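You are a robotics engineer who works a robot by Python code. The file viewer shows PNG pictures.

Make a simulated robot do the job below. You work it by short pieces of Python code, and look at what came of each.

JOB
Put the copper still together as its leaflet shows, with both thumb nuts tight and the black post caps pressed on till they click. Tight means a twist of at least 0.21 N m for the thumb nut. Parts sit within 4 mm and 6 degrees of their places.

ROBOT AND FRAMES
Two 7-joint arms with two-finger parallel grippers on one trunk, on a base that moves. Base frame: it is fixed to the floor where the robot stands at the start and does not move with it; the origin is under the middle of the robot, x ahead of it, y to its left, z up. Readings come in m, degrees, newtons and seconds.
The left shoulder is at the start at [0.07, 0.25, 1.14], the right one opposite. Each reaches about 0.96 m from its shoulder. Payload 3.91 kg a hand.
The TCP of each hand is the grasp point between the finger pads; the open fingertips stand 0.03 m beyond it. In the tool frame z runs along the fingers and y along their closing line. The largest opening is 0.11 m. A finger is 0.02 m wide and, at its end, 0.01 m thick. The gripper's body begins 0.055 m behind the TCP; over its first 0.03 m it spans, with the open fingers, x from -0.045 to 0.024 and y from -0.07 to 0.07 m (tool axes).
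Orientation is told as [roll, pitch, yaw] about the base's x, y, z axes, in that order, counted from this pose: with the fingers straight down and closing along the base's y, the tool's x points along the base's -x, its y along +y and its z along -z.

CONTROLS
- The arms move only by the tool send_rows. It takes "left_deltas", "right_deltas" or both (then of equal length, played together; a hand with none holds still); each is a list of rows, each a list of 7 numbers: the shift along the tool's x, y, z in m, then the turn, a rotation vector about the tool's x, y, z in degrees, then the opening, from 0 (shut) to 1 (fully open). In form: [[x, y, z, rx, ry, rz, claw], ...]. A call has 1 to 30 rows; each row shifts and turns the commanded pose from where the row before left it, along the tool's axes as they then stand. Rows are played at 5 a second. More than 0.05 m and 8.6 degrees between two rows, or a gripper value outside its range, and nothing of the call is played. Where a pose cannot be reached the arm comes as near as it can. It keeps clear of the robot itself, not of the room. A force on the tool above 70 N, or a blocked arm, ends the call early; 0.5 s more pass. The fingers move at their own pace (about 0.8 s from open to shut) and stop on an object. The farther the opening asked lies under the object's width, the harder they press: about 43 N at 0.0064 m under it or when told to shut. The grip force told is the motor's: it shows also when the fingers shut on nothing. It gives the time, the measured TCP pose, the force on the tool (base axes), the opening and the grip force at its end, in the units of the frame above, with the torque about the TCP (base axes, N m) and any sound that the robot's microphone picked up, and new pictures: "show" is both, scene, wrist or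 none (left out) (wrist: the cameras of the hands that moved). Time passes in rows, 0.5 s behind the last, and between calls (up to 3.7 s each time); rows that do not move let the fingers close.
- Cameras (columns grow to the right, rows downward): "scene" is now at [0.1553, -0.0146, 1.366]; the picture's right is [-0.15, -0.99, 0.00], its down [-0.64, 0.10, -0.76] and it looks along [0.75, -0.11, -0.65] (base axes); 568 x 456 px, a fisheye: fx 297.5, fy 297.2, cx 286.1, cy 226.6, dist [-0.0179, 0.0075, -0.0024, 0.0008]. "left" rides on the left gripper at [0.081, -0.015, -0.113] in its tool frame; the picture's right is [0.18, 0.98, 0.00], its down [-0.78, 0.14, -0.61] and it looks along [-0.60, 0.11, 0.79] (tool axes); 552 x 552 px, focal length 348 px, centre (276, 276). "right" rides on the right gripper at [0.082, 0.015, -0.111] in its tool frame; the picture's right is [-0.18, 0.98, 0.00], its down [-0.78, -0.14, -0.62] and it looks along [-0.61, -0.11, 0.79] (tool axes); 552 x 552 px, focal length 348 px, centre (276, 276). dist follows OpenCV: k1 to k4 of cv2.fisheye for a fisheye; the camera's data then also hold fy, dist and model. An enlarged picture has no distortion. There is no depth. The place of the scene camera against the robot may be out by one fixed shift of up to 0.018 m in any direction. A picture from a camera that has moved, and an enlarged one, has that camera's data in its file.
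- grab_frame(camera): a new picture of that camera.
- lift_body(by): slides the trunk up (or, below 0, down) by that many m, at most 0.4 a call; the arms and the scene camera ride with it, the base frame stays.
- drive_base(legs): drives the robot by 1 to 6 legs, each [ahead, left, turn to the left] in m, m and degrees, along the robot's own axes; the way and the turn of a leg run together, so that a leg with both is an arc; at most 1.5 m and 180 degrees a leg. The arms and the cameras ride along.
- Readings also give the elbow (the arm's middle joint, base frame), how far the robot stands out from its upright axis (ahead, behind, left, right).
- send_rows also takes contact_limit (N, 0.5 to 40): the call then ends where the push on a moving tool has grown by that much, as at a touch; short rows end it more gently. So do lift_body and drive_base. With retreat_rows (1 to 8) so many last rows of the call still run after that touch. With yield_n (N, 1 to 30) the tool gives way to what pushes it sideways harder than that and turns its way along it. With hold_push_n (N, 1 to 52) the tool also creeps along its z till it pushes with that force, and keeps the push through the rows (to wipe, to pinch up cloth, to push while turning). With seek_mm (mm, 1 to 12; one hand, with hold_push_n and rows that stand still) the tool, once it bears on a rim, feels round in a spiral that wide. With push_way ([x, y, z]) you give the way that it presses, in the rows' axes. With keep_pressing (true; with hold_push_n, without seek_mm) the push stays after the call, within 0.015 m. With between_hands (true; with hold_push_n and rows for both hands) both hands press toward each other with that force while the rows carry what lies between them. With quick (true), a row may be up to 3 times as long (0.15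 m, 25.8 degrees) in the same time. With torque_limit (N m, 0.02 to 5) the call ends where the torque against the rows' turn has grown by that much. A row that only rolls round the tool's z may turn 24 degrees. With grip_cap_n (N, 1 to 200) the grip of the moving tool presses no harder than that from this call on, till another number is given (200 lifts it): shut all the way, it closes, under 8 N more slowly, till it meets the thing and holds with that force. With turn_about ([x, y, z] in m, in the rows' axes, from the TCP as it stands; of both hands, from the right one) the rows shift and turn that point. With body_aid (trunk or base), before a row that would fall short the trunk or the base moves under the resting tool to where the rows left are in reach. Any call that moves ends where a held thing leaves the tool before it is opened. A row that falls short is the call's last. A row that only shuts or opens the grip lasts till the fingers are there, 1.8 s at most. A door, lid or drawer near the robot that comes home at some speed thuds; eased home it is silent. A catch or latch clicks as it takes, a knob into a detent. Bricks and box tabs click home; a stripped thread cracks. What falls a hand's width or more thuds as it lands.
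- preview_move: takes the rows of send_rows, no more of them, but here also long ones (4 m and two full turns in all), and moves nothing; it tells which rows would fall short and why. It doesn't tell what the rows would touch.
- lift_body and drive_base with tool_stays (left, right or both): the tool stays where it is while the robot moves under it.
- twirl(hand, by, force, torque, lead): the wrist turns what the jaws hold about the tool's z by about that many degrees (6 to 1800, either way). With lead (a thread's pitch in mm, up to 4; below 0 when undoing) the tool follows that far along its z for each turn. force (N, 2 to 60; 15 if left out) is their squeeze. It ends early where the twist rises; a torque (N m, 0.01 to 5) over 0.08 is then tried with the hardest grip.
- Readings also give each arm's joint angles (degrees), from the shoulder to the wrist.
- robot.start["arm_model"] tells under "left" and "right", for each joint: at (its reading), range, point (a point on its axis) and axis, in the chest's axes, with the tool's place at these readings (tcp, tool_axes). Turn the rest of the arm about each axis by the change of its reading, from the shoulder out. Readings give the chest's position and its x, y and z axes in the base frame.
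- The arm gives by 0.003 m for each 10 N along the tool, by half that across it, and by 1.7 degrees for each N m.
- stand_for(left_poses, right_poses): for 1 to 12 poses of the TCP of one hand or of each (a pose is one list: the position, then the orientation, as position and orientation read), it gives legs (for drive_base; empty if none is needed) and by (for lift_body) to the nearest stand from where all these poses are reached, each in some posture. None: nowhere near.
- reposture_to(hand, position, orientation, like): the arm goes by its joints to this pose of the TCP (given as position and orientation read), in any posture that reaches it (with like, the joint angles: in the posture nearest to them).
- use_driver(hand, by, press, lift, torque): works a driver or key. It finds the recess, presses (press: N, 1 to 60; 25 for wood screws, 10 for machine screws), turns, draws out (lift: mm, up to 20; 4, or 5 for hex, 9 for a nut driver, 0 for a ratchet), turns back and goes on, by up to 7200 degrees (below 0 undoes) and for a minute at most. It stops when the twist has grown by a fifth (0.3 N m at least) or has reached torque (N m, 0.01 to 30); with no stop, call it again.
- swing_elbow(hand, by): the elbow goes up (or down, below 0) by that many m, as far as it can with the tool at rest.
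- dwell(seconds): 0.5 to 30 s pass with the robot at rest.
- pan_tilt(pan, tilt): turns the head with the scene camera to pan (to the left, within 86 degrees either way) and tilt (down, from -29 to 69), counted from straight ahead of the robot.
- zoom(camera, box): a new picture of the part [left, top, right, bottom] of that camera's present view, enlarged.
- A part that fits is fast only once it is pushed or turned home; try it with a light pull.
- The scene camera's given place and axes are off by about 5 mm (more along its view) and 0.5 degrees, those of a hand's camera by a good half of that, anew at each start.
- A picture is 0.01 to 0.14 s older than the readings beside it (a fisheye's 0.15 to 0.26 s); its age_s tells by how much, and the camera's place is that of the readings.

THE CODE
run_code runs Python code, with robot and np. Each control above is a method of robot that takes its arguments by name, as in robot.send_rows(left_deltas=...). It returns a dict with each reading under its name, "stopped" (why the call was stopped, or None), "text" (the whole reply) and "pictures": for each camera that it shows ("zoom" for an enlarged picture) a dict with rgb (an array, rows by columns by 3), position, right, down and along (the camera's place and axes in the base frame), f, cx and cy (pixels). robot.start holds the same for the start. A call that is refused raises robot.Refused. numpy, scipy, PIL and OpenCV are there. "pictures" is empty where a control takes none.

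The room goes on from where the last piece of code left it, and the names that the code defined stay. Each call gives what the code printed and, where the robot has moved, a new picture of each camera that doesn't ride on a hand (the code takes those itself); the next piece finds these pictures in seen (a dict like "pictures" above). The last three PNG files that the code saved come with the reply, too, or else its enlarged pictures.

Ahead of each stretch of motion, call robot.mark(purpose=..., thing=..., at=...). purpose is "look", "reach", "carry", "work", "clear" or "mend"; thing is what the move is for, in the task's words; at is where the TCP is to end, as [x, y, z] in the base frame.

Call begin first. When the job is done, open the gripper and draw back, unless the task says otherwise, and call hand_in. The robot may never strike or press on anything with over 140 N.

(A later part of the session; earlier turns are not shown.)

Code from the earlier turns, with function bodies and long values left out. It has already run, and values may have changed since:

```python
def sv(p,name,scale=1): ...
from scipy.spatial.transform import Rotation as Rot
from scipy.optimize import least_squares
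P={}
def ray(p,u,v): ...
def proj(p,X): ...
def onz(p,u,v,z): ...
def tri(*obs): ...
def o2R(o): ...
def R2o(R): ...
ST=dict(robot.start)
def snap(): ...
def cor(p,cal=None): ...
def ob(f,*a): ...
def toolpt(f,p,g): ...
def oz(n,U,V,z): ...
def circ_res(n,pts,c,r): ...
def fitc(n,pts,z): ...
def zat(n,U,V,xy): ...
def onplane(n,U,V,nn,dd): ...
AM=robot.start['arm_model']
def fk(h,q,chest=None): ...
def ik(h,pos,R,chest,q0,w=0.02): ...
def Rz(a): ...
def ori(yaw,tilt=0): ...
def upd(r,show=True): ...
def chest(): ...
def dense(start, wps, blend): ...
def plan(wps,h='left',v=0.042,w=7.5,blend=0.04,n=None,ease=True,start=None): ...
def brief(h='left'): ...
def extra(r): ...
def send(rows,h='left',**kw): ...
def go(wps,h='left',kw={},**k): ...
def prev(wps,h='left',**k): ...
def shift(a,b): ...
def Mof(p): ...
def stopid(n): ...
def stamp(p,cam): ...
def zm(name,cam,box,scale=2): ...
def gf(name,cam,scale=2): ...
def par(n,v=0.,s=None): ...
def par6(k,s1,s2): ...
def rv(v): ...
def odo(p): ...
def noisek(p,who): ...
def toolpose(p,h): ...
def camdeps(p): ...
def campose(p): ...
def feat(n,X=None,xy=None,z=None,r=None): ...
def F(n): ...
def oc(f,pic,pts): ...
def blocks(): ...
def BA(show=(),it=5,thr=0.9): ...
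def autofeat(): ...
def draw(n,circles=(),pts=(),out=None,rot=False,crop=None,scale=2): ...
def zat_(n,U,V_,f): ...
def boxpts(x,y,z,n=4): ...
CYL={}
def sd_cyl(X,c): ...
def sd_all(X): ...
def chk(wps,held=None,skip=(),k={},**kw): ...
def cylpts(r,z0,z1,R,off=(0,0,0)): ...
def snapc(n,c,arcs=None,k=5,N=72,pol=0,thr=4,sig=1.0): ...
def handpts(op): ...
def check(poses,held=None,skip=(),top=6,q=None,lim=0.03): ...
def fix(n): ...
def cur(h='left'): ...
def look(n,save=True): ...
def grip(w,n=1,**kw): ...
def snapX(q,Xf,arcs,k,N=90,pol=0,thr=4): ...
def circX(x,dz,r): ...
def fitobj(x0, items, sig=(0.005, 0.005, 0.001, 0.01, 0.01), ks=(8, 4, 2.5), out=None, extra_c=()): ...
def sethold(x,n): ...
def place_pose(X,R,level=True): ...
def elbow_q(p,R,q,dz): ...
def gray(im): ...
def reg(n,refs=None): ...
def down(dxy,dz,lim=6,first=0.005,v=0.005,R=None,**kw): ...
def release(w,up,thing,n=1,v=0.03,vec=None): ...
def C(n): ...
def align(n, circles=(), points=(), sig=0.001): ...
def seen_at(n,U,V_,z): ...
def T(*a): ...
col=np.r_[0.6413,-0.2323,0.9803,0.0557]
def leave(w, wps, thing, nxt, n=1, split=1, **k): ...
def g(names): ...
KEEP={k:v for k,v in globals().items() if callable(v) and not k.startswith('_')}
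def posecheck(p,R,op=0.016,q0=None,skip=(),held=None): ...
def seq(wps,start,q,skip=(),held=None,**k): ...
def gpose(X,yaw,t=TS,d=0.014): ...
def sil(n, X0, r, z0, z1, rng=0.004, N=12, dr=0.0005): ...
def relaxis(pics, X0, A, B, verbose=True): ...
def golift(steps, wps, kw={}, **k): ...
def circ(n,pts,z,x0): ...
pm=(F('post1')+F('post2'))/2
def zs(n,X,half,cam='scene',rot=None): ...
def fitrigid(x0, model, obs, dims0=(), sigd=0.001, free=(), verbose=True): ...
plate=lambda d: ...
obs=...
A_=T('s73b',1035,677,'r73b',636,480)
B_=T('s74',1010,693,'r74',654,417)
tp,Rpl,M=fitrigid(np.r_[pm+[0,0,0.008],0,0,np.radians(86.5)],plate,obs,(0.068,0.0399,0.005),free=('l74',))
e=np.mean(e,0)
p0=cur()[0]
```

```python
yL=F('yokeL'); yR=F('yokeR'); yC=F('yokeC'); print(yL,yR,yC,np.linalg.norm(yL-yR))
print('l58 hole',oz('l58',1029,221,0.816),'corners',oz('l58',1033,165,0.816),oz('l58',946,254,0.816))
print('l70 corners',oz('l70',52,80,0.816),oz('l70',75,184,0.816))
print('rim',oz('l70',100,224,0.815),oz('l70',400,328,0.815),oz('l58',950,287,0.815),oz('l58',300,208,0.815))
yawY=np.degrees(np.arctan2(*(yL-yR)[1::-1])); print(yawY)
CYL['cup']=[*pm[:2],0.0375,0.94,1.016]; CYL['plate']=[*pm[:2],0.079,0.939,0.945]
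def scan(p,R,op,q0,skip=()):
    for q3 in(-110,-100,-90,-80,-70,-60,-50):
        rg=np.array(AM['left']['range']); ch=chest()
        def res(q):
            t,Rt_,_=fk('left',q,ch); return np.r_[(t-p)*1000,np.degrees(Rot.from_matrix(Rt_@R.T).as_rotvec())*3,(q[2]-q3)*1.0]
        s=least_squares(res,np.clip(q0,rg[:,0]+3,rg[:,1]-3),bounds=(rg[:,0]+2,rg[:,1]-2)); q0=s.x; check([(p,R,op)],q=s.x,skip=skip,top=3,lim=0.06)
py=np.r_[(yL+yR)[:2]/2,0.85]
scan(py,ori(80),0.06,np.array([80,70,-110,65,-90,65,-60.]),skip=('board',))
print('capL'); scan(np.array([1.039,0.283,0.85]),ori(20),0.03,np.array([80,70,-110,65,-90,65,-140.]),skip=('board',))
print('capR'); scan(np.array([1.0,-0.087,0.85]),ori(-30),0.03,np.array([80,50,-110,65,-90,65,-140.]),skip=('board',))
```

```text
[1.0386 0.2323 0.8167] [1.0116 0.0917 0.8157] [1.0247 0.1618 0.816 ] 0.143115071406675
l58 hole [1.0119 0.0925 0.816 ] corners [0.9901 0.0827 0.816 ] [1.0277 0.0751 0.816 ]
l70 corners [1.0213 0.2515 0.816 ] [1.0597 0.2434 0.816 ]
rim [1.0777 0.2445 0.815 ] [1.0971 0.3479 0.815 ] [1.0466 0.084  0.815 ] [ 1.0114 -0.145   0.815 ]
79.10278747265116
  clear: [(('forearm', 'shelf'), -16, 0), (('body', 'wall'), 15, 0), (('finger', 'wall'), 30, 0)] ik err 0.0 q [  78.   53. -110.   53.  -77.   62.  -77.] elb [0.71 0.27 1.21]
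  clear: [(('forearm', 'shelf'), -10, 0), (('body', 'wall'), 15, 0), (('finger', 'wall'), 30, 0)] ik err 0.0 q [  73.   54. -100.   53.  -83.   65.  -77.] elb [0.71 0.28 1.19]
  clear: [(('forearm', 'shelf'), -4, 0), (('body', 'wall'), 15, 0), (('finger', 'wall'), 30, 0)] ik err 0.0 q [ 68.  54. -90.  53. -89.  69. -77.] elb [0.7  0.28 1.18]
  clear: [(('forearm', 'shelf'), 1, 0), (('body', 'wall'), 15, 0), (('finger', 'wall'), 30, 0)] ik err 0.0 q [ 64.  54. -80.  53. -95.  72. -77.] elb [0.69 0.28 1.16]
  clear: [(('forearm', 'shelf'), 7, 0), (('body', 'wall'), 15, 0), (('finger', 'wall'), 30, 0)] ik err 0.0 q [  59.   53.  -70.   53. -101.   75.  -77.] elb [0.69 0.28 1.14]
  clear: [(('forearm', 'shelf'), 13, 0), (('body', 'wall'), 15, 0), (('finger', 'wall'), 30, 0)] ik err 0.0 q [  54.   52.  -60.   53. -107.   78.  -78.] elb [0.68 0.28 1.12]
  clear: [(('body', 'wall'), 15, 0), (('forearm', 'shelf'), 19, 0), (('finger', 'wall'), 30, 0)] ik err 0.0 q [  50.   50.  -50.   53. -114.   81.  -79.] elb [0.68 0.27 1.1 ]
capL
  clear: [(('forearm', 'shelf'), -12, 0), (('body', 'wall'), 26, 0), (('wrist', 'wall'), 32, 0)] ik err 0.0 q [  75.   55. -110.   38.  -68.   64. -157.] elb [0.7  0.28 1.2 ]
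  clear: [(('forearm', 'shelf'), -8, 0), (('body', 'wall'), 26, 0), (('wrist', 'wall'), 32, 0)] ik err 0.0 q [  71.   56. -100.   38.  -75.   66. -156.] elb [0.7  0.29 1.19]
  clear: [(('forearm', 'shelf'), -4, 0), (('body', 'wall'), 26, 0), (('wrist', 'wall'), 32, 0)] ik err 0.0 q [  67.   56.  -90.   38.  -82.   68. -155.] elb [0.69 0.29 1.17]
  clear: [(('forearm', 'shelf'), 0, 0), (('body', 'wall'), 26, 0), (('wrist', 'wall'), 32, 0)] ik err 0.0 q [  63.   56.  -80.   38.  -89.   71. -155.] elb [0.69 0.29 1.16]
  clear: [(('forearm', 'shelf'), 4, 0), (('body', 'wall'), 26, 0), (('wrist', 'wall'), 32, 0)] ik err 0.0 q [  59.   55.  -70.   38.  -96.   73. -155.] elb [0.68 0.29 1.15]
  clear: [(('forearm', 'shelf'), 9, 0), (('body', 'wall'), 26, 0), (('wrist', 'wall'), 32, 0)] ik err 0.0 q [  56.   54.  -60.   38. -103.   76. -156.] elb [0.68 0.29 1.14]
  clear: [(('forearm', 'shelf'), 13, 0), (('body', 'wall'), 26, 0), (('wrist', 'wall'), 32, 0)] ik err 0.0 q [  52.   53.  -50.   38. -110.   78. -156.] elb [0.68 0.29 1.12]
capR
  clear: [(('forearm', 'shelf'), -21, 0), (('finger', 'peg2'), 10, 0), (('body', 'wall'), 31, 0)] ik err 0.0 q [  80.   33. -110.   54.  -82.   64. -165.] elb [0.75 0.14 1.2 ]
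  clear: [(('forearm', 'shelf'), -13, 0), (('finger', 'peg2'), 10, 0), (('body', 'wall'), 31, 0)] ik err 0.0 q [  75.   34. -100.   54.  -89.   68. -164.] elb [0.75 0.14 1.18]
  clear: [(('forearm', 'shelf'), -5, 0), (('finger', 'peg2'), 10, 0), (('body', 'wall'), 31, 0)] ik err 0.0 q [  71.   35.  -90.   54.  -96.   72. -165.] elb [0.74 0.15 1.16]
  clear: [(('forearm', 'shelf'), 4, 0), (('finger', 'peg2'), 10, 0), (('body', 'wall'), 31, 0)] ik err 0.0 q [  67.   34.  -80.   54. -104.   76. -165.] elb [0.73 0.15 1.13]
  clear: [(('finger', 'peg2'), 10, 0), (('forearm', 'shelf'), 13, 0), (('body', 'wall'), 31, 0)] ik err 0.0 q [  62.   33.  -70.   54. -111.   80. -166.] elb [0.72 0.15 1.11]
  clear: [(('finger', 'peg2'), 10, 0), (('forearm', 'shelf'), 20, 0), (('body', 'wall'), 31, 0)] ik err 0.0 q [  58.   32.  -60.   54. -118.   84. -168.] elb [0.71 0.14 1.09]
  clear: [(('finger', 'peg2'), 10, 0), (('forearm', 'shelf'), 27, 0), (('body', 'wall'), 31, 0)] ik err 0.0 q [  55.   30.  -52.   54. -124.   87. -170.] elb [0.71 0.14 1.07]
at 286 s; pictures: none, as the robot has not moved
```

```python
_chest0=KEEP['chest']; DZ=[0.0]
def chest():
    c=_chest0(); return c[0]+[0,0,DZ[0]],c[1]
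def scan(p,R,op,q0,skip=(),q3s=(-110,-95,-80,-65)):
    for q3 in q3s:
        rg=np.array(AM['left']['range']); ch=chest()
        def res(q):
            t,Rt_,_=fk('left',q,ch); return np.r_[(t-p)*1000,np.degrees(Rot.from_matrix(Rt_@R.T).as_rotvec())*3,(q[2]-q3)*1.0]
        s=least_squares(res,np.clip(q0,rg[:,0]+3,rg[:,1]-3),bounds=(rg[:,0]+2,rg[:,1]-2)); q0=s.x; check([(p,R,op)],q=s.x,skip=skip,top=2,lim=0.08)
for dz in(-0.15,-0.22):
    DZ[0]=dz; print('DZ',dz)
    scan(py,ori(80),0.06,np.array([80,70,-110,65,-90,65,-60.]),skip=('board','wall'))
    print('capR'); scan(np.array([1.0,-0.087,0.85]),ori(-20),0.03,np.array([80,50,-110,65,-90,65,-140.]),skip=('board','wall','peg1','peg2'))
    print('post2 cap'); scan(np.r_[F('post2')[:2],0.975],ori(-93),0.03,np.array([90,10,-100,90,-90,90,-150.]),skip=('post2','spB','plate','cup'))
DZ[0]=0
```

```text
DZ -0.15
  clear: [(('forearm', 'shelf'), 11, 0), (('wrist', 'shelf'), 33, 0)] ik err 0.0 q [  94.   60. -110.   64.  -81.   76.  -73.] elb [0.7  0.31 1.13]
  clear: [(('forearm', 'shelf'), 20, 0), (('wrist', 'shelf'), 33, 0)] ik err 0.0 q [ 85.  61. -95.  64. -88.  81. -72.] elb [0.69 0.31 1.1 ]
  clear: [(('forearm', 'shelf'), 28, 0), (('wrist', 'shelf'), 33, 0)] ik err 0.0 q [ 77.  61. -80.  64. -95.  86. -72.] elb [0.69 0.31 1.07]
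  clear: [(('wrist', 'shelf'), 33, 0), (('forearm', 'shelf'), 36, 0)] ik err 0.0 q [  68.   60.  -65.   64. -102.   90.  -73.] elb [0.69 0.31 1.04]
capR
  clear: [(('forearm', 'shelf'), 4, 0), (('wrist', 'shelf'), 33, 0)] ik err 0.0 q [  94.   39. -110.   65.  -80.   75. -151.] elb [0.75 0.17 1.13]
  clear: [(('forearm', 'shelf'), 18, 0), (('wrist', 'shelf'), 33, 0)] ik err 0.0 q [  86.   40.  -95.   65.  -89.   82. -150.] elb [0.75 0.18 1.09]
  clear: [(('forearm', 'shelf'), 32, 0), (('wrist', 'shelf'), 33, 0)] ik err 0.0 q [  78.   40.  -80.   65.  -99.   88. -151.] elb [0.74 0.18 1.05]
  clear: [(('wrist', 'shelf'), 33, 0), (('forearm', 'shelf'), 39, 0)] ik err 0.0 q [  71.   38.  -65.   65. -109.   95. -152.] elb [0.74 0.17 1.02]
post2 cap
  clear: [(('finger', 'flask'), 41, 0), (('cam', 'rod2'), 68, 0)] ik err 0.1 q [ 104.   -4. -100.   77.  -74.   82. -170.] elb [ 0.69 -0.11  1.21]
  clear: [(('finger', 'flask'), 41, 0), (('cam', 'rod2'), 68, 0)] ik err 0.0 q [ 100.   -3.  -95.   77.  -79.   87. -169.] elb [ 0.7  -0.11  1.18]
  clear: [(('upper', 'rod1'), 28, 0), (('forearm', 'domeN'), 39, 0)] ik err 0.0 q [  88.   -4.  -80.   77.  -94.   99. -168.] elb [ 0.7  -0.11  1.11]
  clear: [(('upper', 'rod1'), -11, 0), (('upper', 'rod1c'), -7, 0)] ik err 0.0 q [  79.   -6.  -68.   77. -106.  109. -170.] elb [ 0.69 -0.13  1.05]
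DZ -0.22
  clear: [(('forearm', 'shelf'), 25, 0), (('wrist', 'shelf'), 33, 0)] ik err 0.0 q [ 101.   61. -110.   65.  -81.   83.  -72.] elb [0.69 0.31 1.08]
  clear: [(('wrist', 'shelf'), 33, 0), (('forearm', 'shelf'), 33, 0)] ik err 0.0 q [ 92.  62. -95.  65. -88.  88. -72.] elb [0.69 0.32 1.05]
  clear: [(('wrist', 'shelf'), 33, 0), (('forearm', 'shelf'), 38, 0)] ik err 0.0 q [ 83.  62. -80.  65. -94.  92. -72.] elb [0.69 0.32 1.03]
  clear: [(('wrist', 'shelf'), 33, 0), (('forearm', 'shelf'), 40, 0)] ik err 0.0 q [  75.   60.  -65.   65. -102.   97.  -73.] elb [0.69 0.31 1.  ]
capR
  clear: [(('forearm', 'shelf'), 17, 0), (('wrist', 'shelf'), 33, 0)] ik err 0.0 q [ 100.   40. -110.   66.  -77.   81. -151.] elb [0.75 0.18 1.1 ]
  clear: [(('forearm', 'shelf'), 31, 0), (('wrist', 'shelf'), 33, 0)] ik err 0.0 q [  92.   41.  -95.   66.  -87.   87. -150.] elb [0.75 0.18 1.06]
  clear: [(('wrist', 'shelf'), 33, 0), (('forearm', 'shelf'), 39, 0)] ik err 0.0 q [  84.   41.  -80.   66.  -96.   94. -150.] elb [0.75 0.18 1.02]
  clear: [(('wrist', 'shelf'), 33, 0), (('forearm', 'shelf'), 41, 0)] ik err 0.0 q [  76.   39.  -65.   66. -106.  100. -151.] elb [0.74 0.17 0.98]
post2 cap
  clear: [(('finger', 'flask'), 41, 0), (('upper', 'rod1'), 51, 0)] ik err 0.2 q [ 104.   -3.  -90.   74.  -76.   93. -170.] elb [ 0.69 -0.11  1.14]
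  clear: [(('finger', 'flask'), 41, 0), (('upper', 'rod1'), 50, 0)] ik err 0.1 q [ 104.   -3.  -90.   74.  -76.   93. -170.] elb [ 0.69 -0.11  1.14]
  clear: [(('upper', 'rod1'), 15, 0), (('forearm', 'rod1'), 29, 0)] ik err 0.0 q [  97.   -4.  -80.   74.  -86.  101. -169.] elb [ 0.7  -0.12  1.09]
  clear: [(('upper', 'rod1c'), -24, 0), (('upper', 'rod1'), -20, 0)] ik err 0.0 q [  86.   -7.  -65.   74. -102.  113. -170.] elb [ 0.69 -0.14  1.02]
at 286 s; pictures: none, as the robot has not moved
```

```python
uu=lambda X:(X[0]-0.9133-0.092*X[1])*0.996
for n,u,v in(('l58',50,285),('l58',550,332),('l58',1050,375),('l70',30,268),('l70',400,372),('l51',100,295),('l51',1000,378)):
    print(n,[(oz(n,u,v,z).round(3).tolist(),round(uu(oz(n,u,v,z)),3)) for z in(0.80,0.804)])
p,R,_=cur(); q=ST['left_joint angles']
yc=np.r_[(yL+yR)[:2]/2+[0.0,0.0005],0.816]; Ry=ori(79.2)
a=p-0.045*R[:,2]
mid=np.array([0.815,0.17,1.075])
wC=[(np.array([0.60,-0.40,1.11]),ori(14,28),0.08),(np.array([0.66,-0.24,1.135]),ori(25,20),0.07),(np.array([0.77,0.05,1.11]),ori(62,4),0.06),(mid,Ry,0.06)]
_,_,q=seq([(a,R,0.09)]+wC,(p,R,0.09),q,skip=('cup','plate'),blend=0.03)
DZ[0]=-0.19; m2=mid+[0,0,-0.19]
_,_,q=seq([(np.array([0.86,0.168,0.856]),Ry,0.06),(np.r_[yc[:2],0.856],Ry,0.06),(np.r_[yc[:2],0.84],Ry,0.056)],(m2,Ry,0.06),q,skip=('board',),blend=0.02)
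DZ[0]=0
```

```text
l58 [([1.085, -0.318, 0.8], np.float64(0.2)), ([1.079, -0.311, 0.804], np.float64(0.193))]
l58 [([1.11, -0.07, 0.8], np.float64(0.203)), ([1.104, -0.068, 0.804], np.float64(0.196))]
l58 [([1.131, 0.161, 0.8], np.float64(0.202)), ([1.124, 0.157, 0.804], np.float64(0.195))]
l70 [([1.136, 0.194, 0.8], np.float64(0.204)), ([1.13, 0.198, 0.804], np.float64(0.198))]
l70 [([1.153, 0.347, 0.8], np.float64(0.207)), ([1.147, 0.348, 0.804], np.float64(0.2))]
l51 [([1.079, -0.361, 0.8], np.float64(0.198)), ([1.072, -0.355, 0.804], np.float64(0.191))]
l51 [([1.122, 0.076, 0.8], np.float64(0.201)), ([1.115, 0.073, 0.804], np.float64(0.194))]
  clear: [] ik err 0.0 q [ 102.   87. -102.  112.  -90.   89.  -51.] elb [0.56 0.44 1.27]
     n 19 min [  98.   -7. -109.   93. -105.   89.  -51.] max [105.  87. -98. 125. -88.  98. -36.]
  clear: [(('body', 'wall'), 14, 7), (('forearm', 'shelf'), 21, 5), (('wrist', 'shelf'), 27, 3), (('finger', 'wall'), 31, 6), (('wrist', 'wall'), 35, 7)] ik err 0.0 q [  93.   61. -104.   65.  -84.   81.  -73.] elb [0.69 0.31 1.08]
     n 8 min [  93.   61. -104.   65.  -90.   81.  -73.] max [ 101.   86. -103.  109.  -84.   87.  -52.]
at 286 s; pictures: none, as the robot has not moved
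```

```python
release(0.09,0,'condenser cup',vec=a-p)
robot.mark(purpose='reach',thing='yoke bar',at=[yc[0],yc[1],0.839])
go(wC,blend=0.03)
rb=np.array(ST['right_position'])
r=robot.lift_body(by=-0.19,tool_stays='right'); upd(r,False); extra(r); brief(); brief('right'); print(rb)
look('l76')
```

```text
>> left joints allow a turn about the tool's z of: [130.0, -220.0]
t 287.3 stop None | left [0.5988, -0.4201, 1.0467] [0.1, -32.0, 11.3] F [-0.8, -0.1, -0.5] T [0.01, 0.03, 0.0] op 0.0902 gf 0.0 
   q [99.6, -8.3, -106.9, 94.1, -103.3, 95.1, -41.6] elb [0.6791, -0.1365, 1.3238] chest z 1.2648
   >> left joints allow a turn about the tool's z of: [120.0, -220.0]
t 292.1 stop None | left [0.815, 0.1673, 1.0757] [-0.1, -0.2, 79.2] F [-0.6, 0.4, 0.3] T [-0.01, -0.03, 0.01] op 0.0611 gf 0.1 
   q [98.7, 87.3, -98.6, 113.1, -89.9, 89.9, -50.2] elb [0.5641, 0.4484, 1.266] chest z 1.2641
   err mm [ 0.  -2.7  0.7] deg [ 0.18 -0.14 -0.  ] 18 rows
t 295.5 stop None | left [0.815, 0.1694, 0.8841] [0.0, -0.2, 79.2] F [0.4, 0.3, 0.9] T [0.02, 0.0, 0.01] op 0.0611 gf 0.0 
   q [100.2, 87.2, -100.4, 113.0, -89.9, 89.6, -50.2] elb [0.5629, 0.4388, 1.0786] chest z 1.0744
t 295.5 stop None | right [0.4267, -0.6107, 1.1012] [-0.1, -57.0, 58.1] F [0.0, -0.2, 0.0] T [-0.02, 0.02, 0.0] op 0.1099 gf 0.1 
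   q [97.5, 91.0, -76.6, 114.5, 145.9, -75.8, -55.9] elb [-0.0083, -0.7243, 1.0826] chest z 1.0744
[ 0.4271 -0.6116  1.099 ]
  est [0.8153 0.1674 0.8828] [-0.02 -0.21 78.99] reading-est mm [-0.3  2.   1.3]
at 296 s; pictures: scene, l76.png
```

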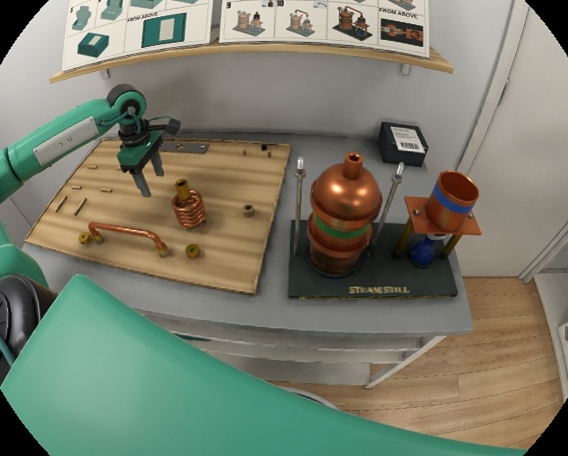

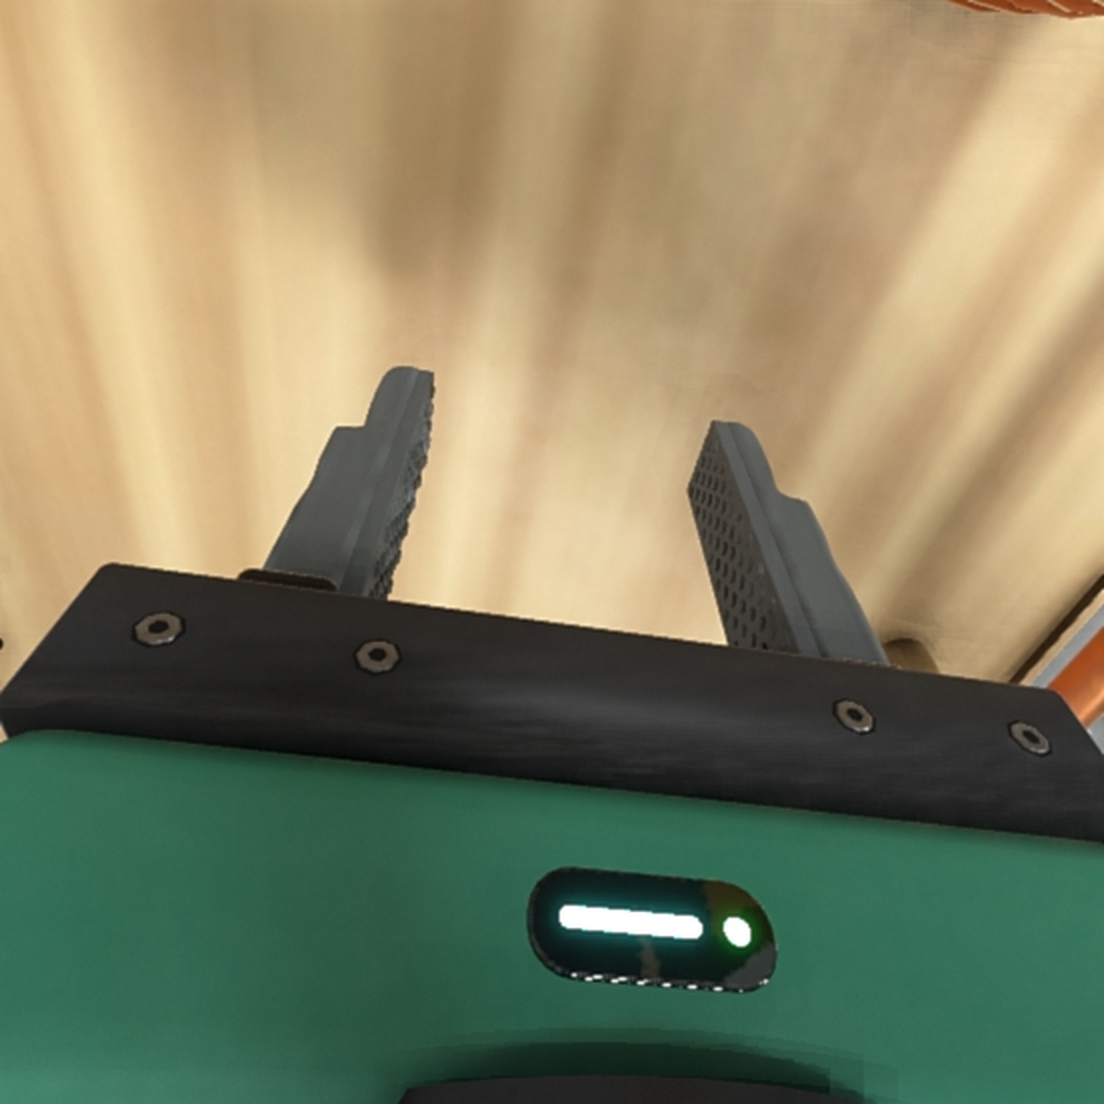

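```python
wE=[(np.array([0.86,0.167,0.856]),Ry,0.06),(np.r_[yc[:2],0.855],Ry,0.06)]
chk(wE,skip=('board',),k=dict(blend=0.02,v=0.03))
go(wE,blend=0.02,v=0.03)
look('l77'); draw('l77',pts=['yokeL','yokeR','yokeC'])
zm('s77','scene',[135,60,255,180])
```

```text
clear: [(('body', 'wall'), 14, 8), (('forearm', 'shelf'), 20, 8), (('wrist', 'shelf'), 27, 4), (('finger', 'wall'), 30, 8)] ik err 0.0 q [  94.   61. -102.   65.  -85.   83.  -73.] elb [0.69 0.32 1.09]
   9 rows: every row is in reach
   >> left joints allow a turn about the tool's z of: [100.0, -240.0]
t 297.7 stop None | left [1.0256, 0.1648, 0.8561] [-0.1, 0.3, 79.2] F [-0.5, 0.8, 0.5] T [0.02, 0.0, 0.04] op 0.0611 gf 0.0 
   q [93.7, 62.1, -100.8, 65.9, -85.0, 83.6, -72.7] elb [0.6893, 0.3232, 1.0866] chest z 1.0768
   err mm [0.5 2.3 1.1] deg [-0.31 -0.04  0.  ] 9 rows
  est [1.0272 0.1636 0.8552] [-0.03  0.36 78.99] reading-est mm [-1.6  1.2  0.9]
at 298 s; pictures: scene, l77.png, s77.png
```

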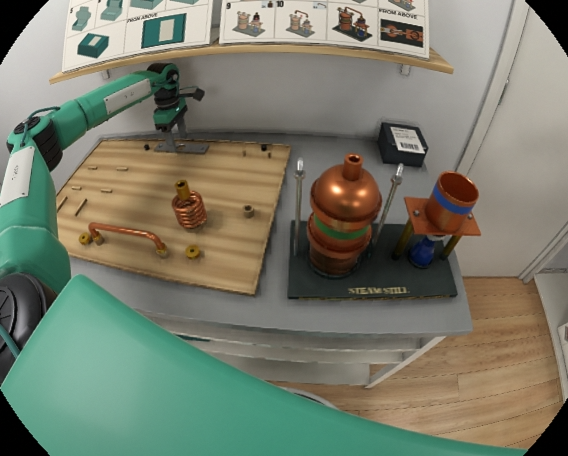

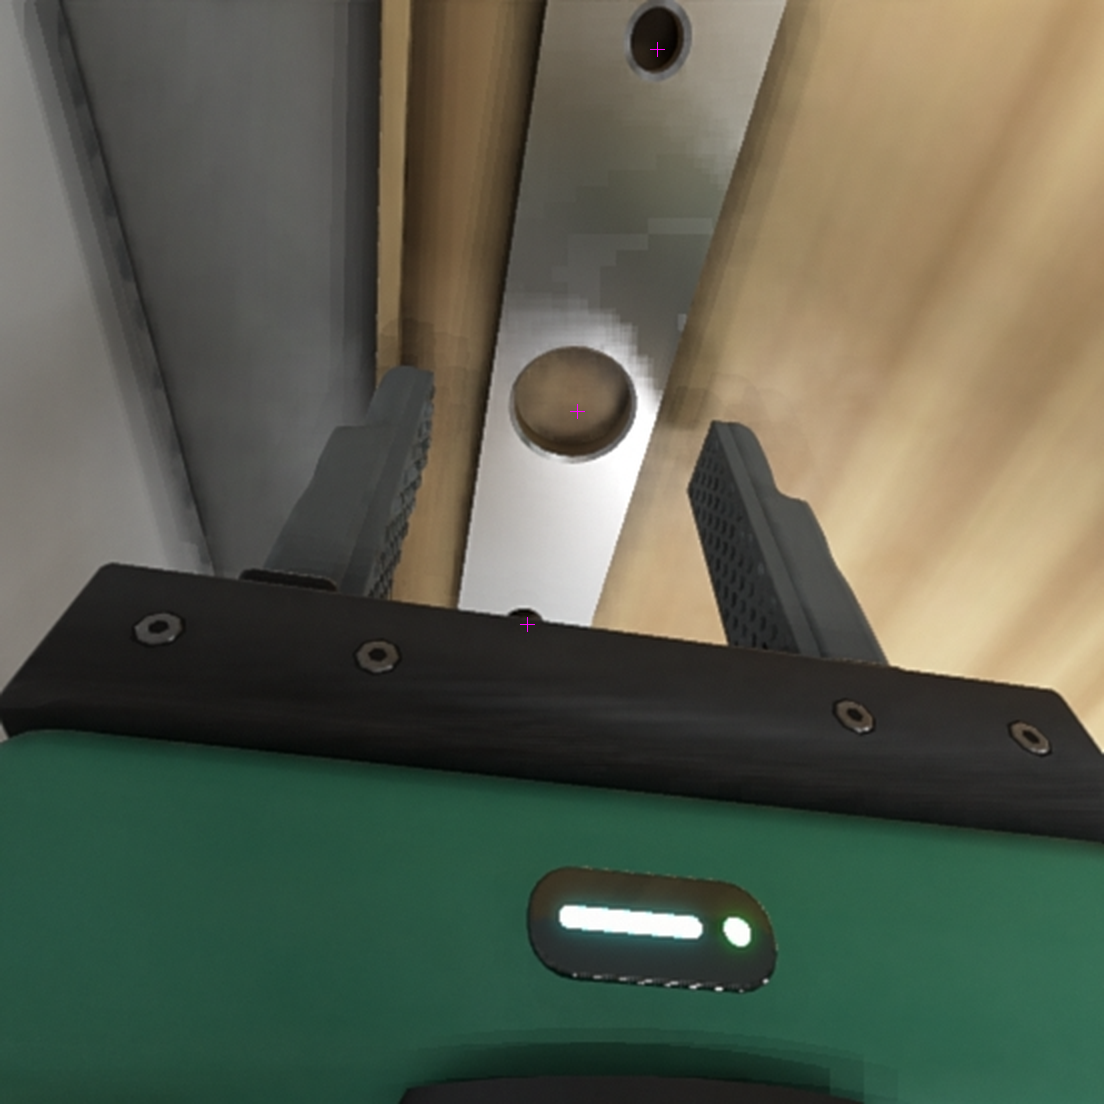

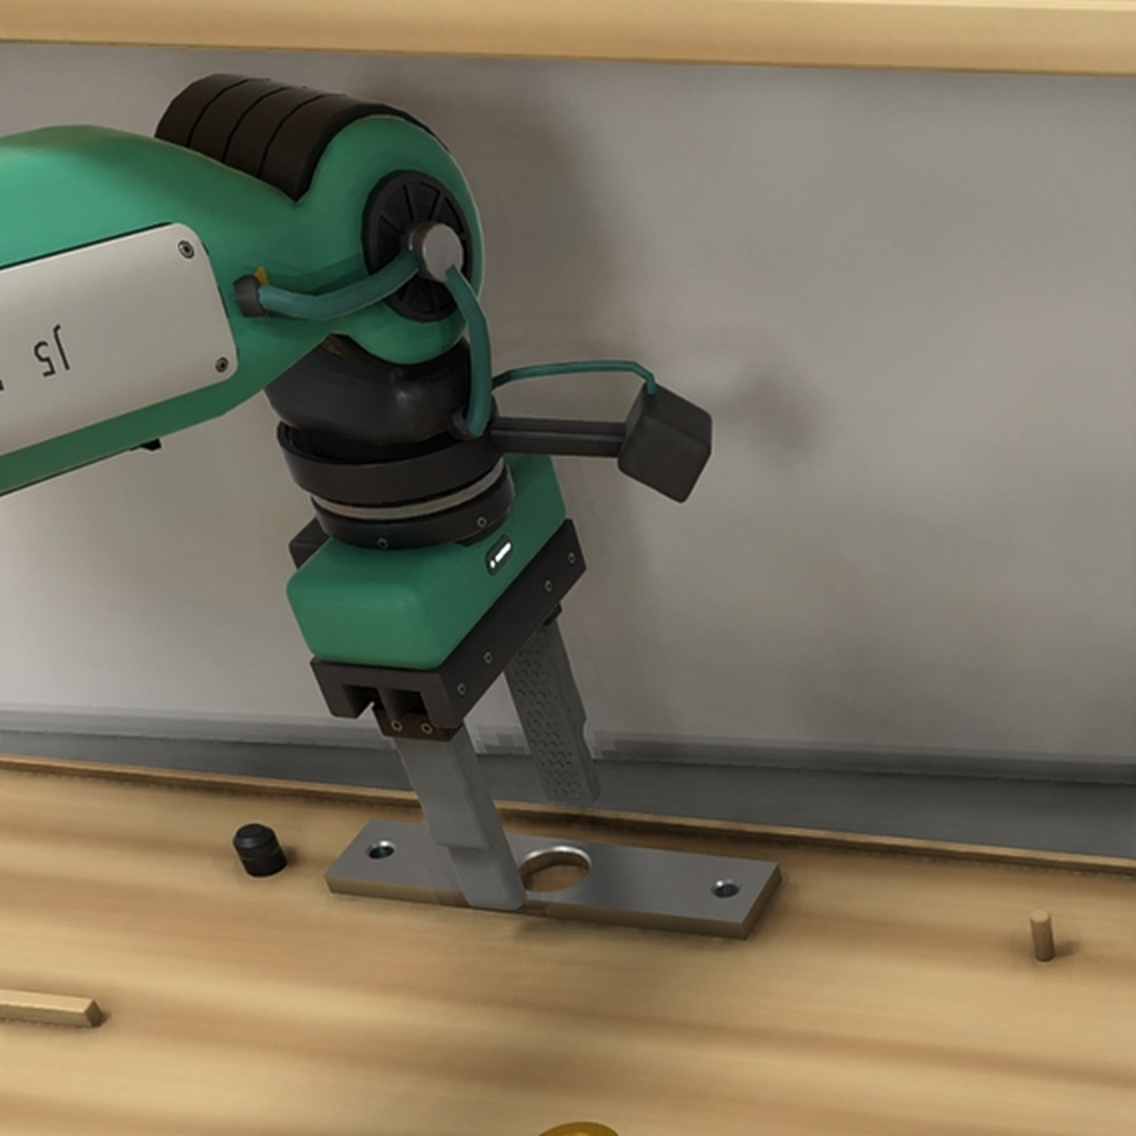

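```python
p,R,_=cur()
loc=lambda u,v,z:(R.T@(oz('l77',u,v,z)-p))[:2]*1e3
for nm,u,v,z in(('far edge',545,20,0.817),('far edge',492,370,0.817),('far edge',460,600,0.817),('near edge',781,20,0.817),('near',655,415,0.817),('near',596,615,0.817),('rim',410,20,0.815),('rim',402,340,0.815),('centre',573,404,0.817),('holeR',658,39,0.817),('hole edge',510,404,0.817),('hole edge',637,404,0.817),('small',625,39,0.817),('small',691,39,0.817)): print(nm,loc(u,v,z).round(1))
```

```text
far edge [ 73.7 -18.7]
far edge [  9.  -19.3]
far edge [-63.2 -19.1]
near edge [81.1 21.1]
near [ 4.9 20.4]
near [-61.7  21.2]
rim [ 69.3 -41.7]
rim [ 11.4 -40.1]
centre [4.1 0.6]
holeR [74.7  1.1]
hole edge [  1.4 -14. ]
hole edge [ 6.9 15.4]
small [73.7 -4.5]
small [75.8  6.7]
at 298 s; pictures: none, as the robot has not moved
```

```python
d=R@np.array([0.0041,0.0008,0]); d[2]=0
Rl=Rot.from_rotvec(np.cross(R[:,2],[0,0,-1])).as_matrix()@R
go([(p+d+[0,0,-0.005],Rl,0.05),(p+d+[0,0,-0.021],Rl,0.05)],v=0.004,blend=0.001,ease=False,kw=dict(contact_limit=3))
look('l78')
```

```text
>> left joints allow a turn about the tool's z of: [100.0, -240.0]
   >> stopped in row 6 (left hand): the force on the tool changed by as much as was asked; the commanded pose now lies on the row's line, as far along as the tool got
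t 299.6 stop stopped in row 6 (left hand): the force on the tool changed by as much as was asked; the commanded pose now lies on the row's line, as far along as the tool got | left [1.0244, 0.1605, 0.8377] [0.2, -0.2, 79.5] F [0.4, 0.4, -0.1] T [0.01, -0.03, -0.01] op 0.0498 gf 0.1 
   q [92.1, 61.8, -101.0, 66.3, -85.5, 82.1, -71.4] elb [0.6913, 0.3189, 1.0819] chest z 1.0768
   err mm [-1.2  0.8  3.5] deg [0.23 0.16 0.51] 6 rows
  est [1.0254 0.1607 0.8374] [ 0.09 -0.21 79.42] reading-est mm [-1.  -0.2  0.3]
at 300 s; pictures: scene, l78.png
```

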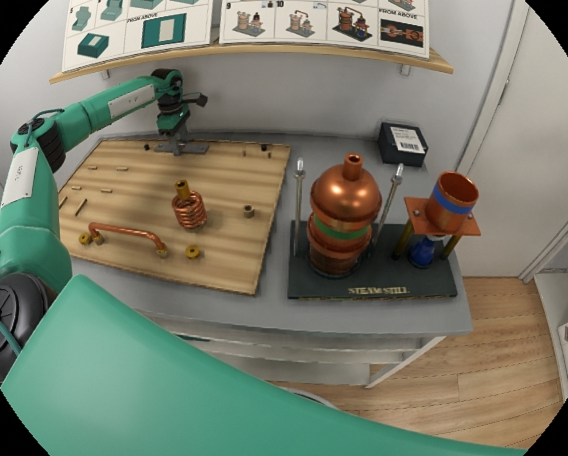

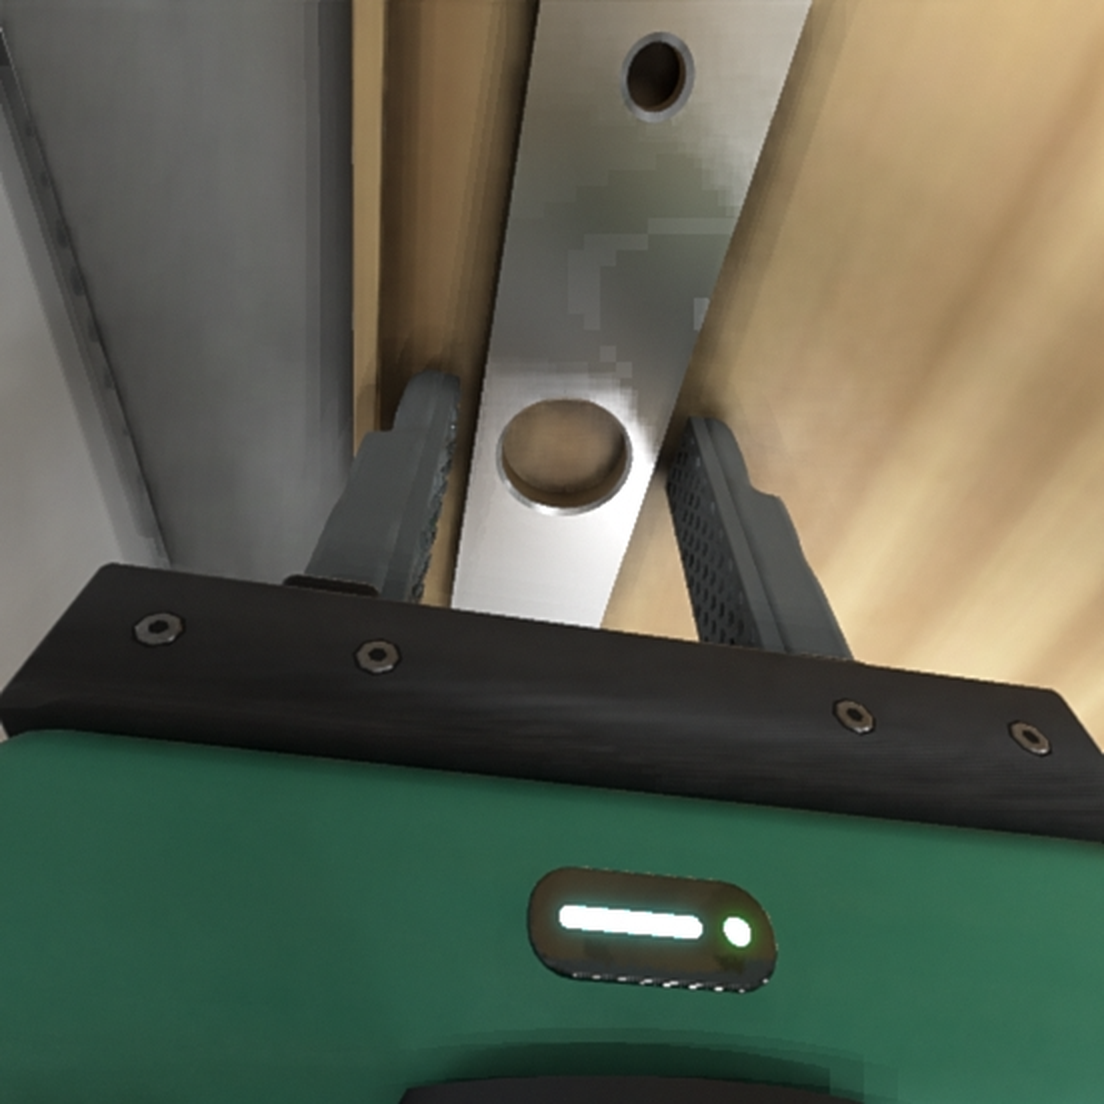

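```python
send([[0,0,0,0,0,0,0]],grip_cap_n=45)
look('l79')
t_,R_=toolpose(P['l79'],'left')
if 0.036<ST['left_opening']<0.042:
    p,R,_=cur()
    rm=(F('rod1')+F('rod2'))/2; yawR=np.degrees(np.arctan2(*(F('rod1')-F('rod2'))[1::-1])); print(rm,yawR,np.linalg.norm(F('rod1')-F('rod2')))
    Ryk=Rot.from_euler('z',yawR-R2o(R)[2],degrees=True).as_matrix()@R
    hov=np.r_[rm[:2],1.085]
    yk=np.array([[a_,b_,0.0285] for a_ in np.linspace(-0.088,0.088,23) for b_ in np.linspace(-0.02,0.02,5)])
    wD=[(np.array([0.85,0.135,0.858]),R),(np.array([0.815,0.09,0.96]),R),(np.array([0.77,-0.04,1.10]),Ryk),(np.r_[hov[:2]+[0.02,0.03],1.115],Ryk),(hov+[0,0,0.02],Ryk),(hov,Ryk)]
    rows,poses=plan(wD,start=(p+[-0.002,0,0.017],R,0.04),blend=0.025,v=0.036); check([(p,R,0.04)]+poses,held=yk,skip=('board',),lim=0.04); print(robot.preview_move(left_deltas=[[*map(float,R.T@[-0.002,0,0.017]),0,0,0,0]]+rows[:29])['text'],len(rows))
```

```text
>> left joints allow a turn about the tool's z of: [100.0, -240.0]
t 300.4 stop None | left [1.0241, 0.1608, 0.838] [-0.1, -0.1, 79.6] F [0.8, 0.2, 0.7] T [-0.01, 0.09, -0.03] op 0.0398 gf 43.3 
   q [92.1, 62.0, -100.9, 66.7, -85.7, 81.9, -71.3] elb [0.6912, 0.3204, 1.082] chest z 1.0768
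  est [1.0241 0.1605 0.8379] [-0.09 -0.18 79.36] reading-est mm [-0.   0.3  0.1]
[ 0.6412 -0.2315  1.0455] 86.51501390415916 0.1444185002042621
  clear: [(('held', 'domeN'), 6, 22), (('finger', 'domeN'), 8, 22), (('held', 'rod2'), 10, 22), (('held', 'rod1'), 11, 22), (('body', 'wall'), 15, 0), (('forearm', 'shelf'), 22, 1)] ik err 0.0 q [116.  30. -89. 110. -64.  95.  13.] elb [0.73 0.13 1.23]
every row is in reach 22
at 300 s; pictures: scene, l79.png
```

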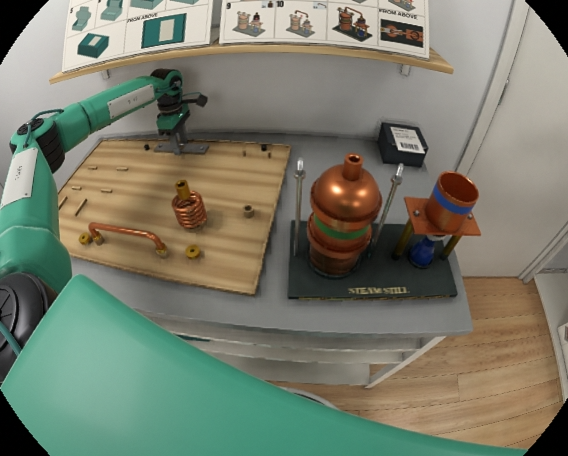

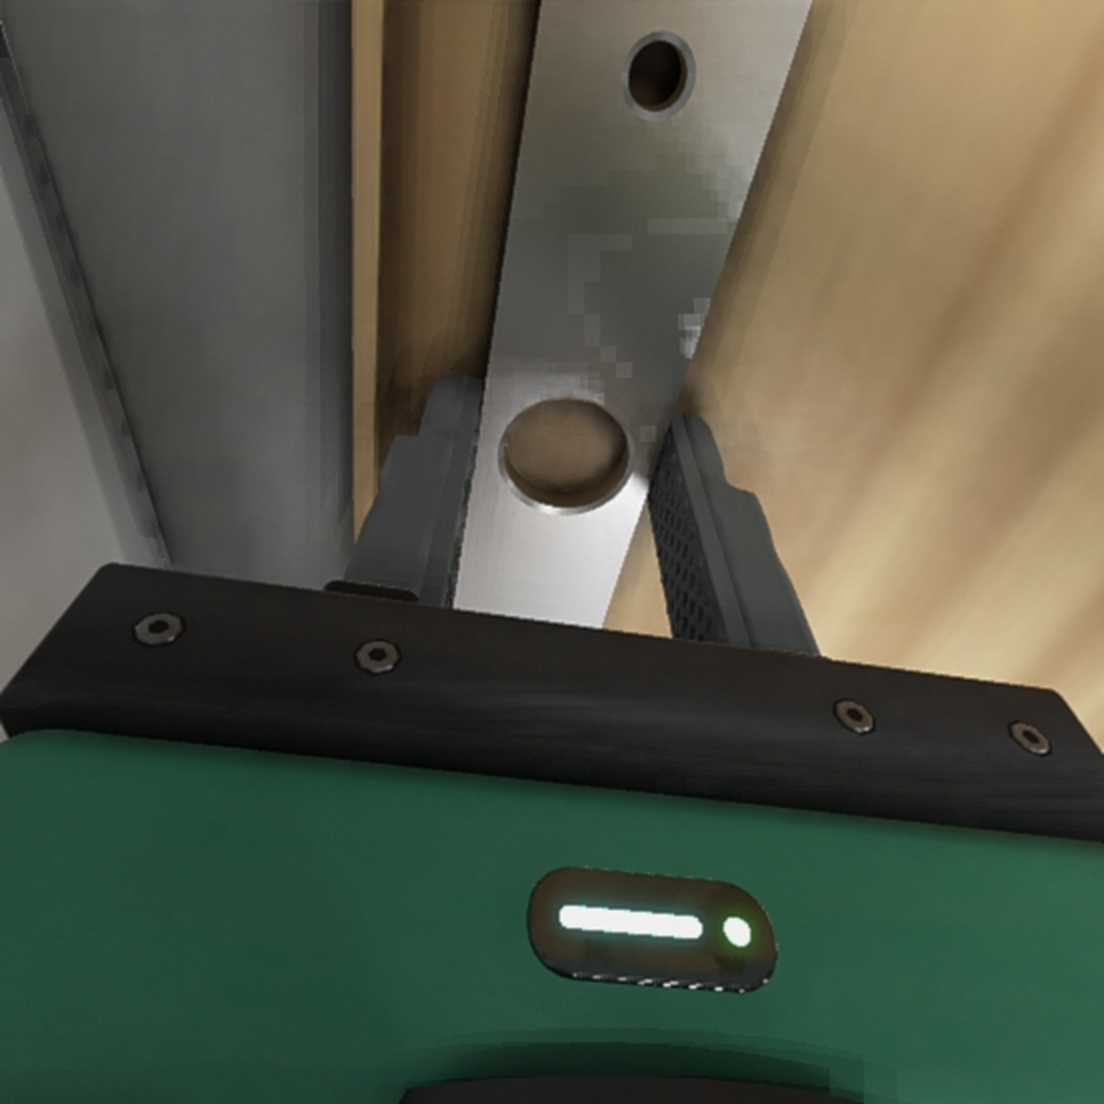

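```python
gf('r80','right',1); RREF=C('r80')
def zz(n,X,half,cam='scene'):
    if cam=='scene':
        b=robot.grab_frame(camera='scene')['pictures']['scene']; stamp(b,'scene'); P['_s']=b; b=C('_s'); W_,H_=568,456
    elif cam=='right': b=RREF; W_=H_=552
    else:
        b=robot.grab_frame(camera='left')['pictures']['left']; stamp(b,'left'); P['_l']=b; b=C('_l'); W_=H_=552
    u,v=proj(b,np.array(X,float)); u=np.clip(u,half,W_-half); v=np.clip(v,half,H_-half); zm(n,cam,[u-half,v-half,u+half,v+half])
zz('s80',np.r_[rm[:2],1.04],62); zz('r80a',np.r_[rm[:2],1.04],62,'right')
draw('s80',pts=['rod1','rod2',np.r_[col[:2],1.0495]],circles=[col]); draw('r80a',pts=['rod1','rod2',np.r_[col[:2],1.0495]],circles=[col])
```

```text
at 300 s; pictures: r80.png, s80.png, r80a.png
```

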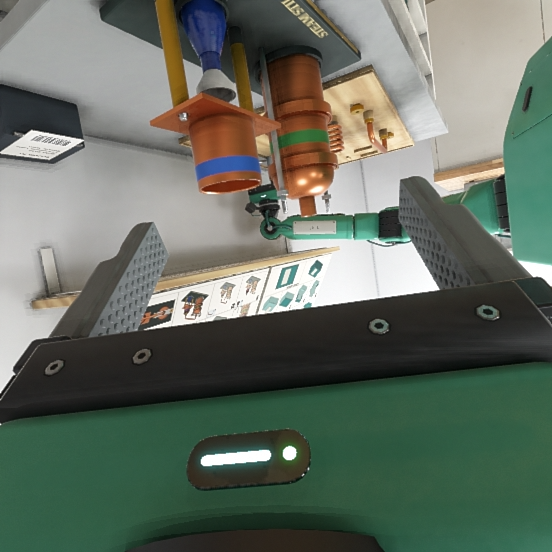

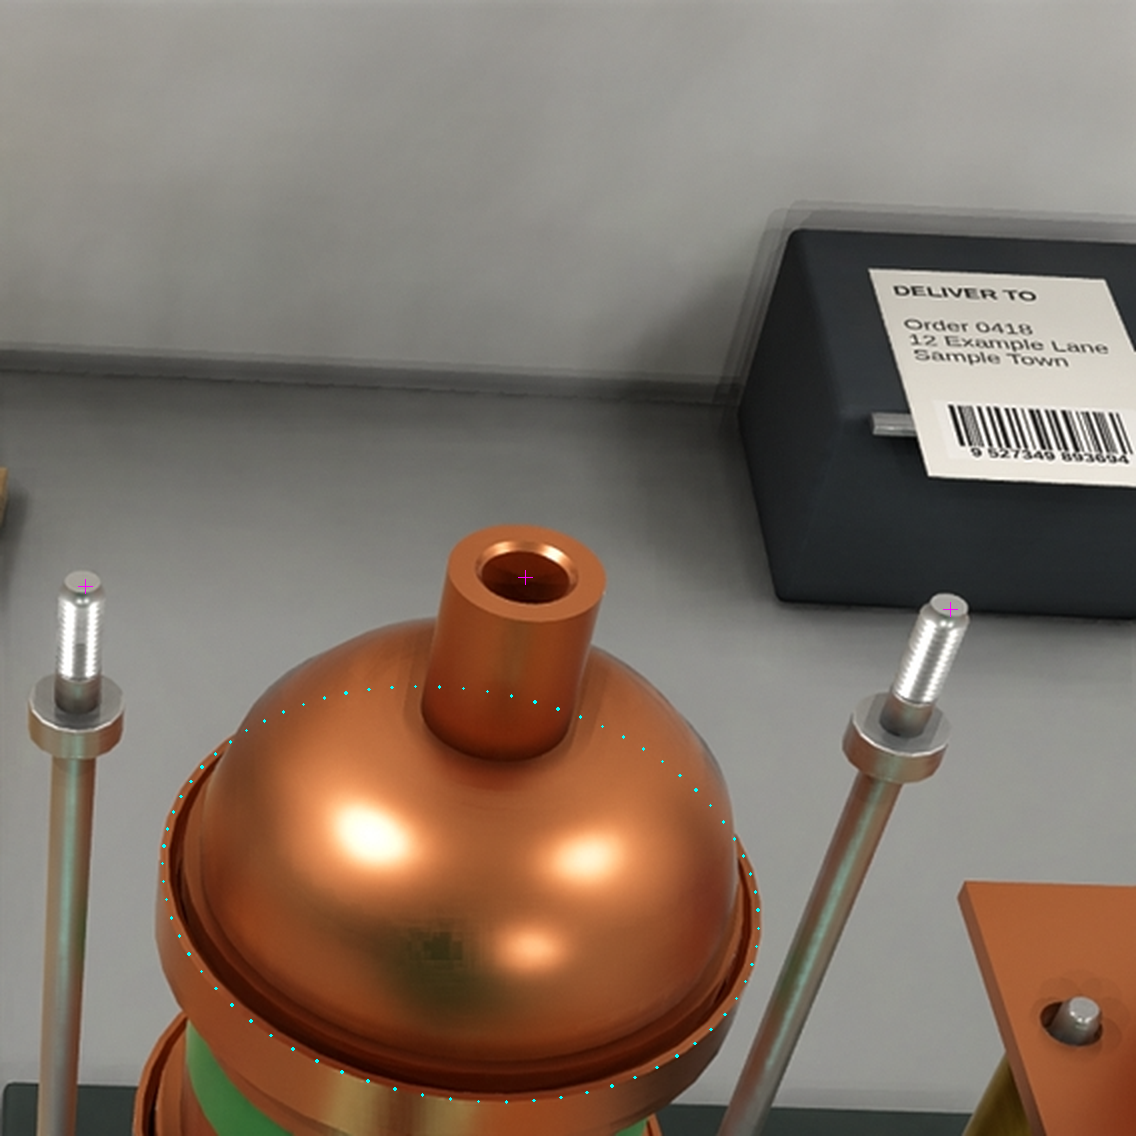

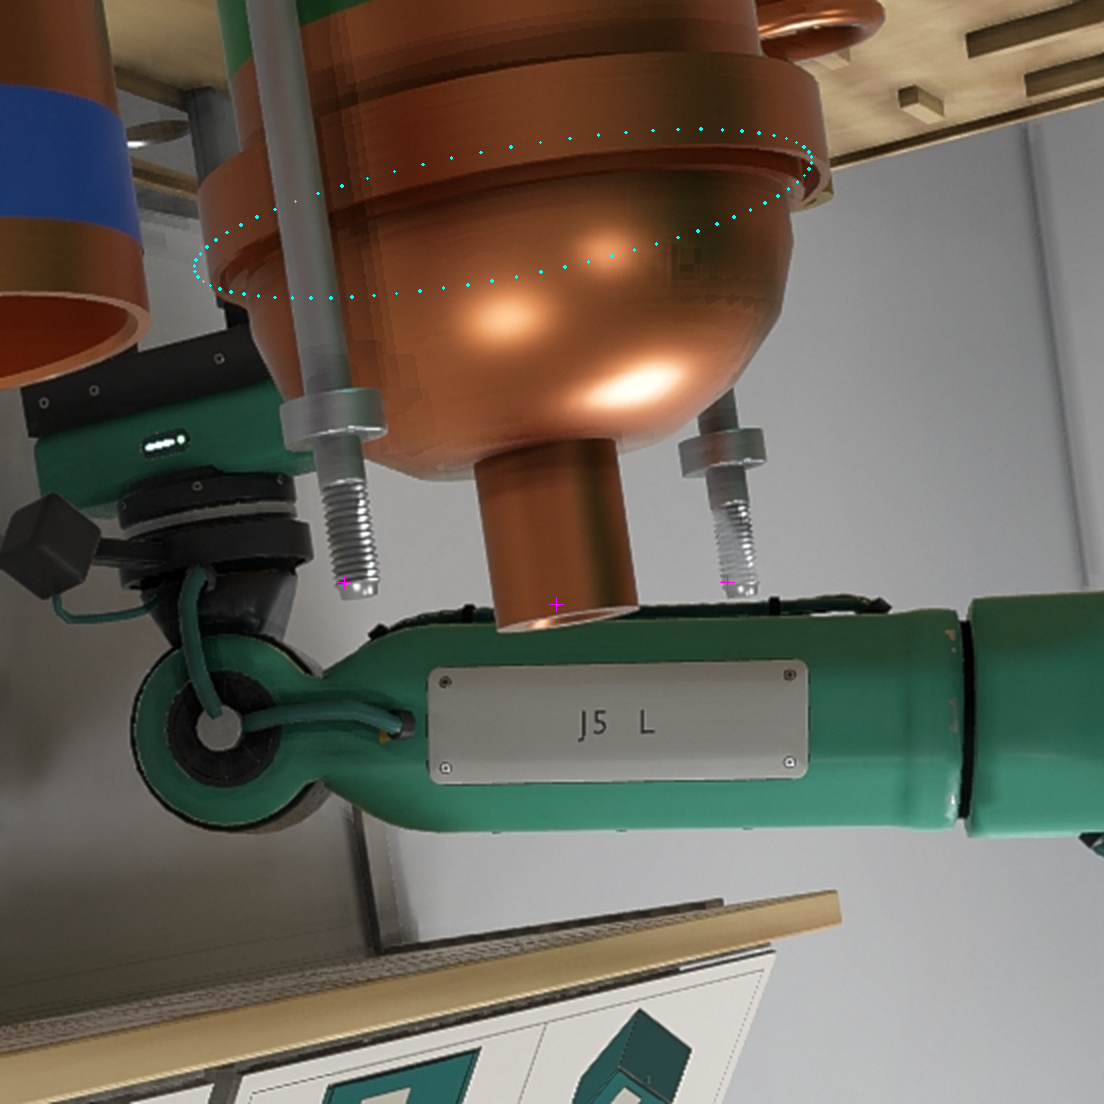

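```python
align('s80',points=[('rod1',83,582),('rod2',949,604),('post1',1080,1008)],sig=0.003)
align('r80a',points=[('rod1',741,594),('rod2',359,595)],sig=0.003)
NK=T('s80',526,572,'r80a',568,619); print((NK-rm)*1e3)
robot.mark(purpose='carry',thing='yoke bar',at=[rm[0],rm[1],1.051])
golift([[0,0,0.006],[-0.002,0,0.011]],wD,blend=0.025,v=0.036)
look('l81'); zz('s81',np.r_[rm[:2],1.05],68); zz('r81',np.r_[rm[:2],1.05],68,'right')
```

```text
align s80 [-0.5 -0.5 -0.5] rms 0.56
  align r80a [ 2.1 -0.7 -2.5] rms 0.33
  tri [ 0.6414 -0.2329  1.0499] [0.1 0.1]
[ 0.2332 -1.3894  4.3357]
   >> left joints allow a turn about the tool's z of: [190.0, -200.0]
t 306.3 stop None | left [0.641, -0.2313, 1.0853] [0.1, 0.0, 86.5] F [0.3, 0.6, -4.0] T [-0.04, 0.01, 0.0] op 0.0398 gf 42.7 
   q [115.7, 30.0, -88.2, 110.6, -64.0, 95.6, 13.6] elb [0.7278, 0.13, 1.2311] chest z 1.0764
   err mm [-0.2  0.2  0.3] 24 rows
  est [ 0.6396 -0.2326  1.084 ] [ 0.11 -0.07 86.51] reading-est mm [1.4 1.3 1.3]
at 306 s; pictures: scene, l81.png, s81.png, r81.png
```

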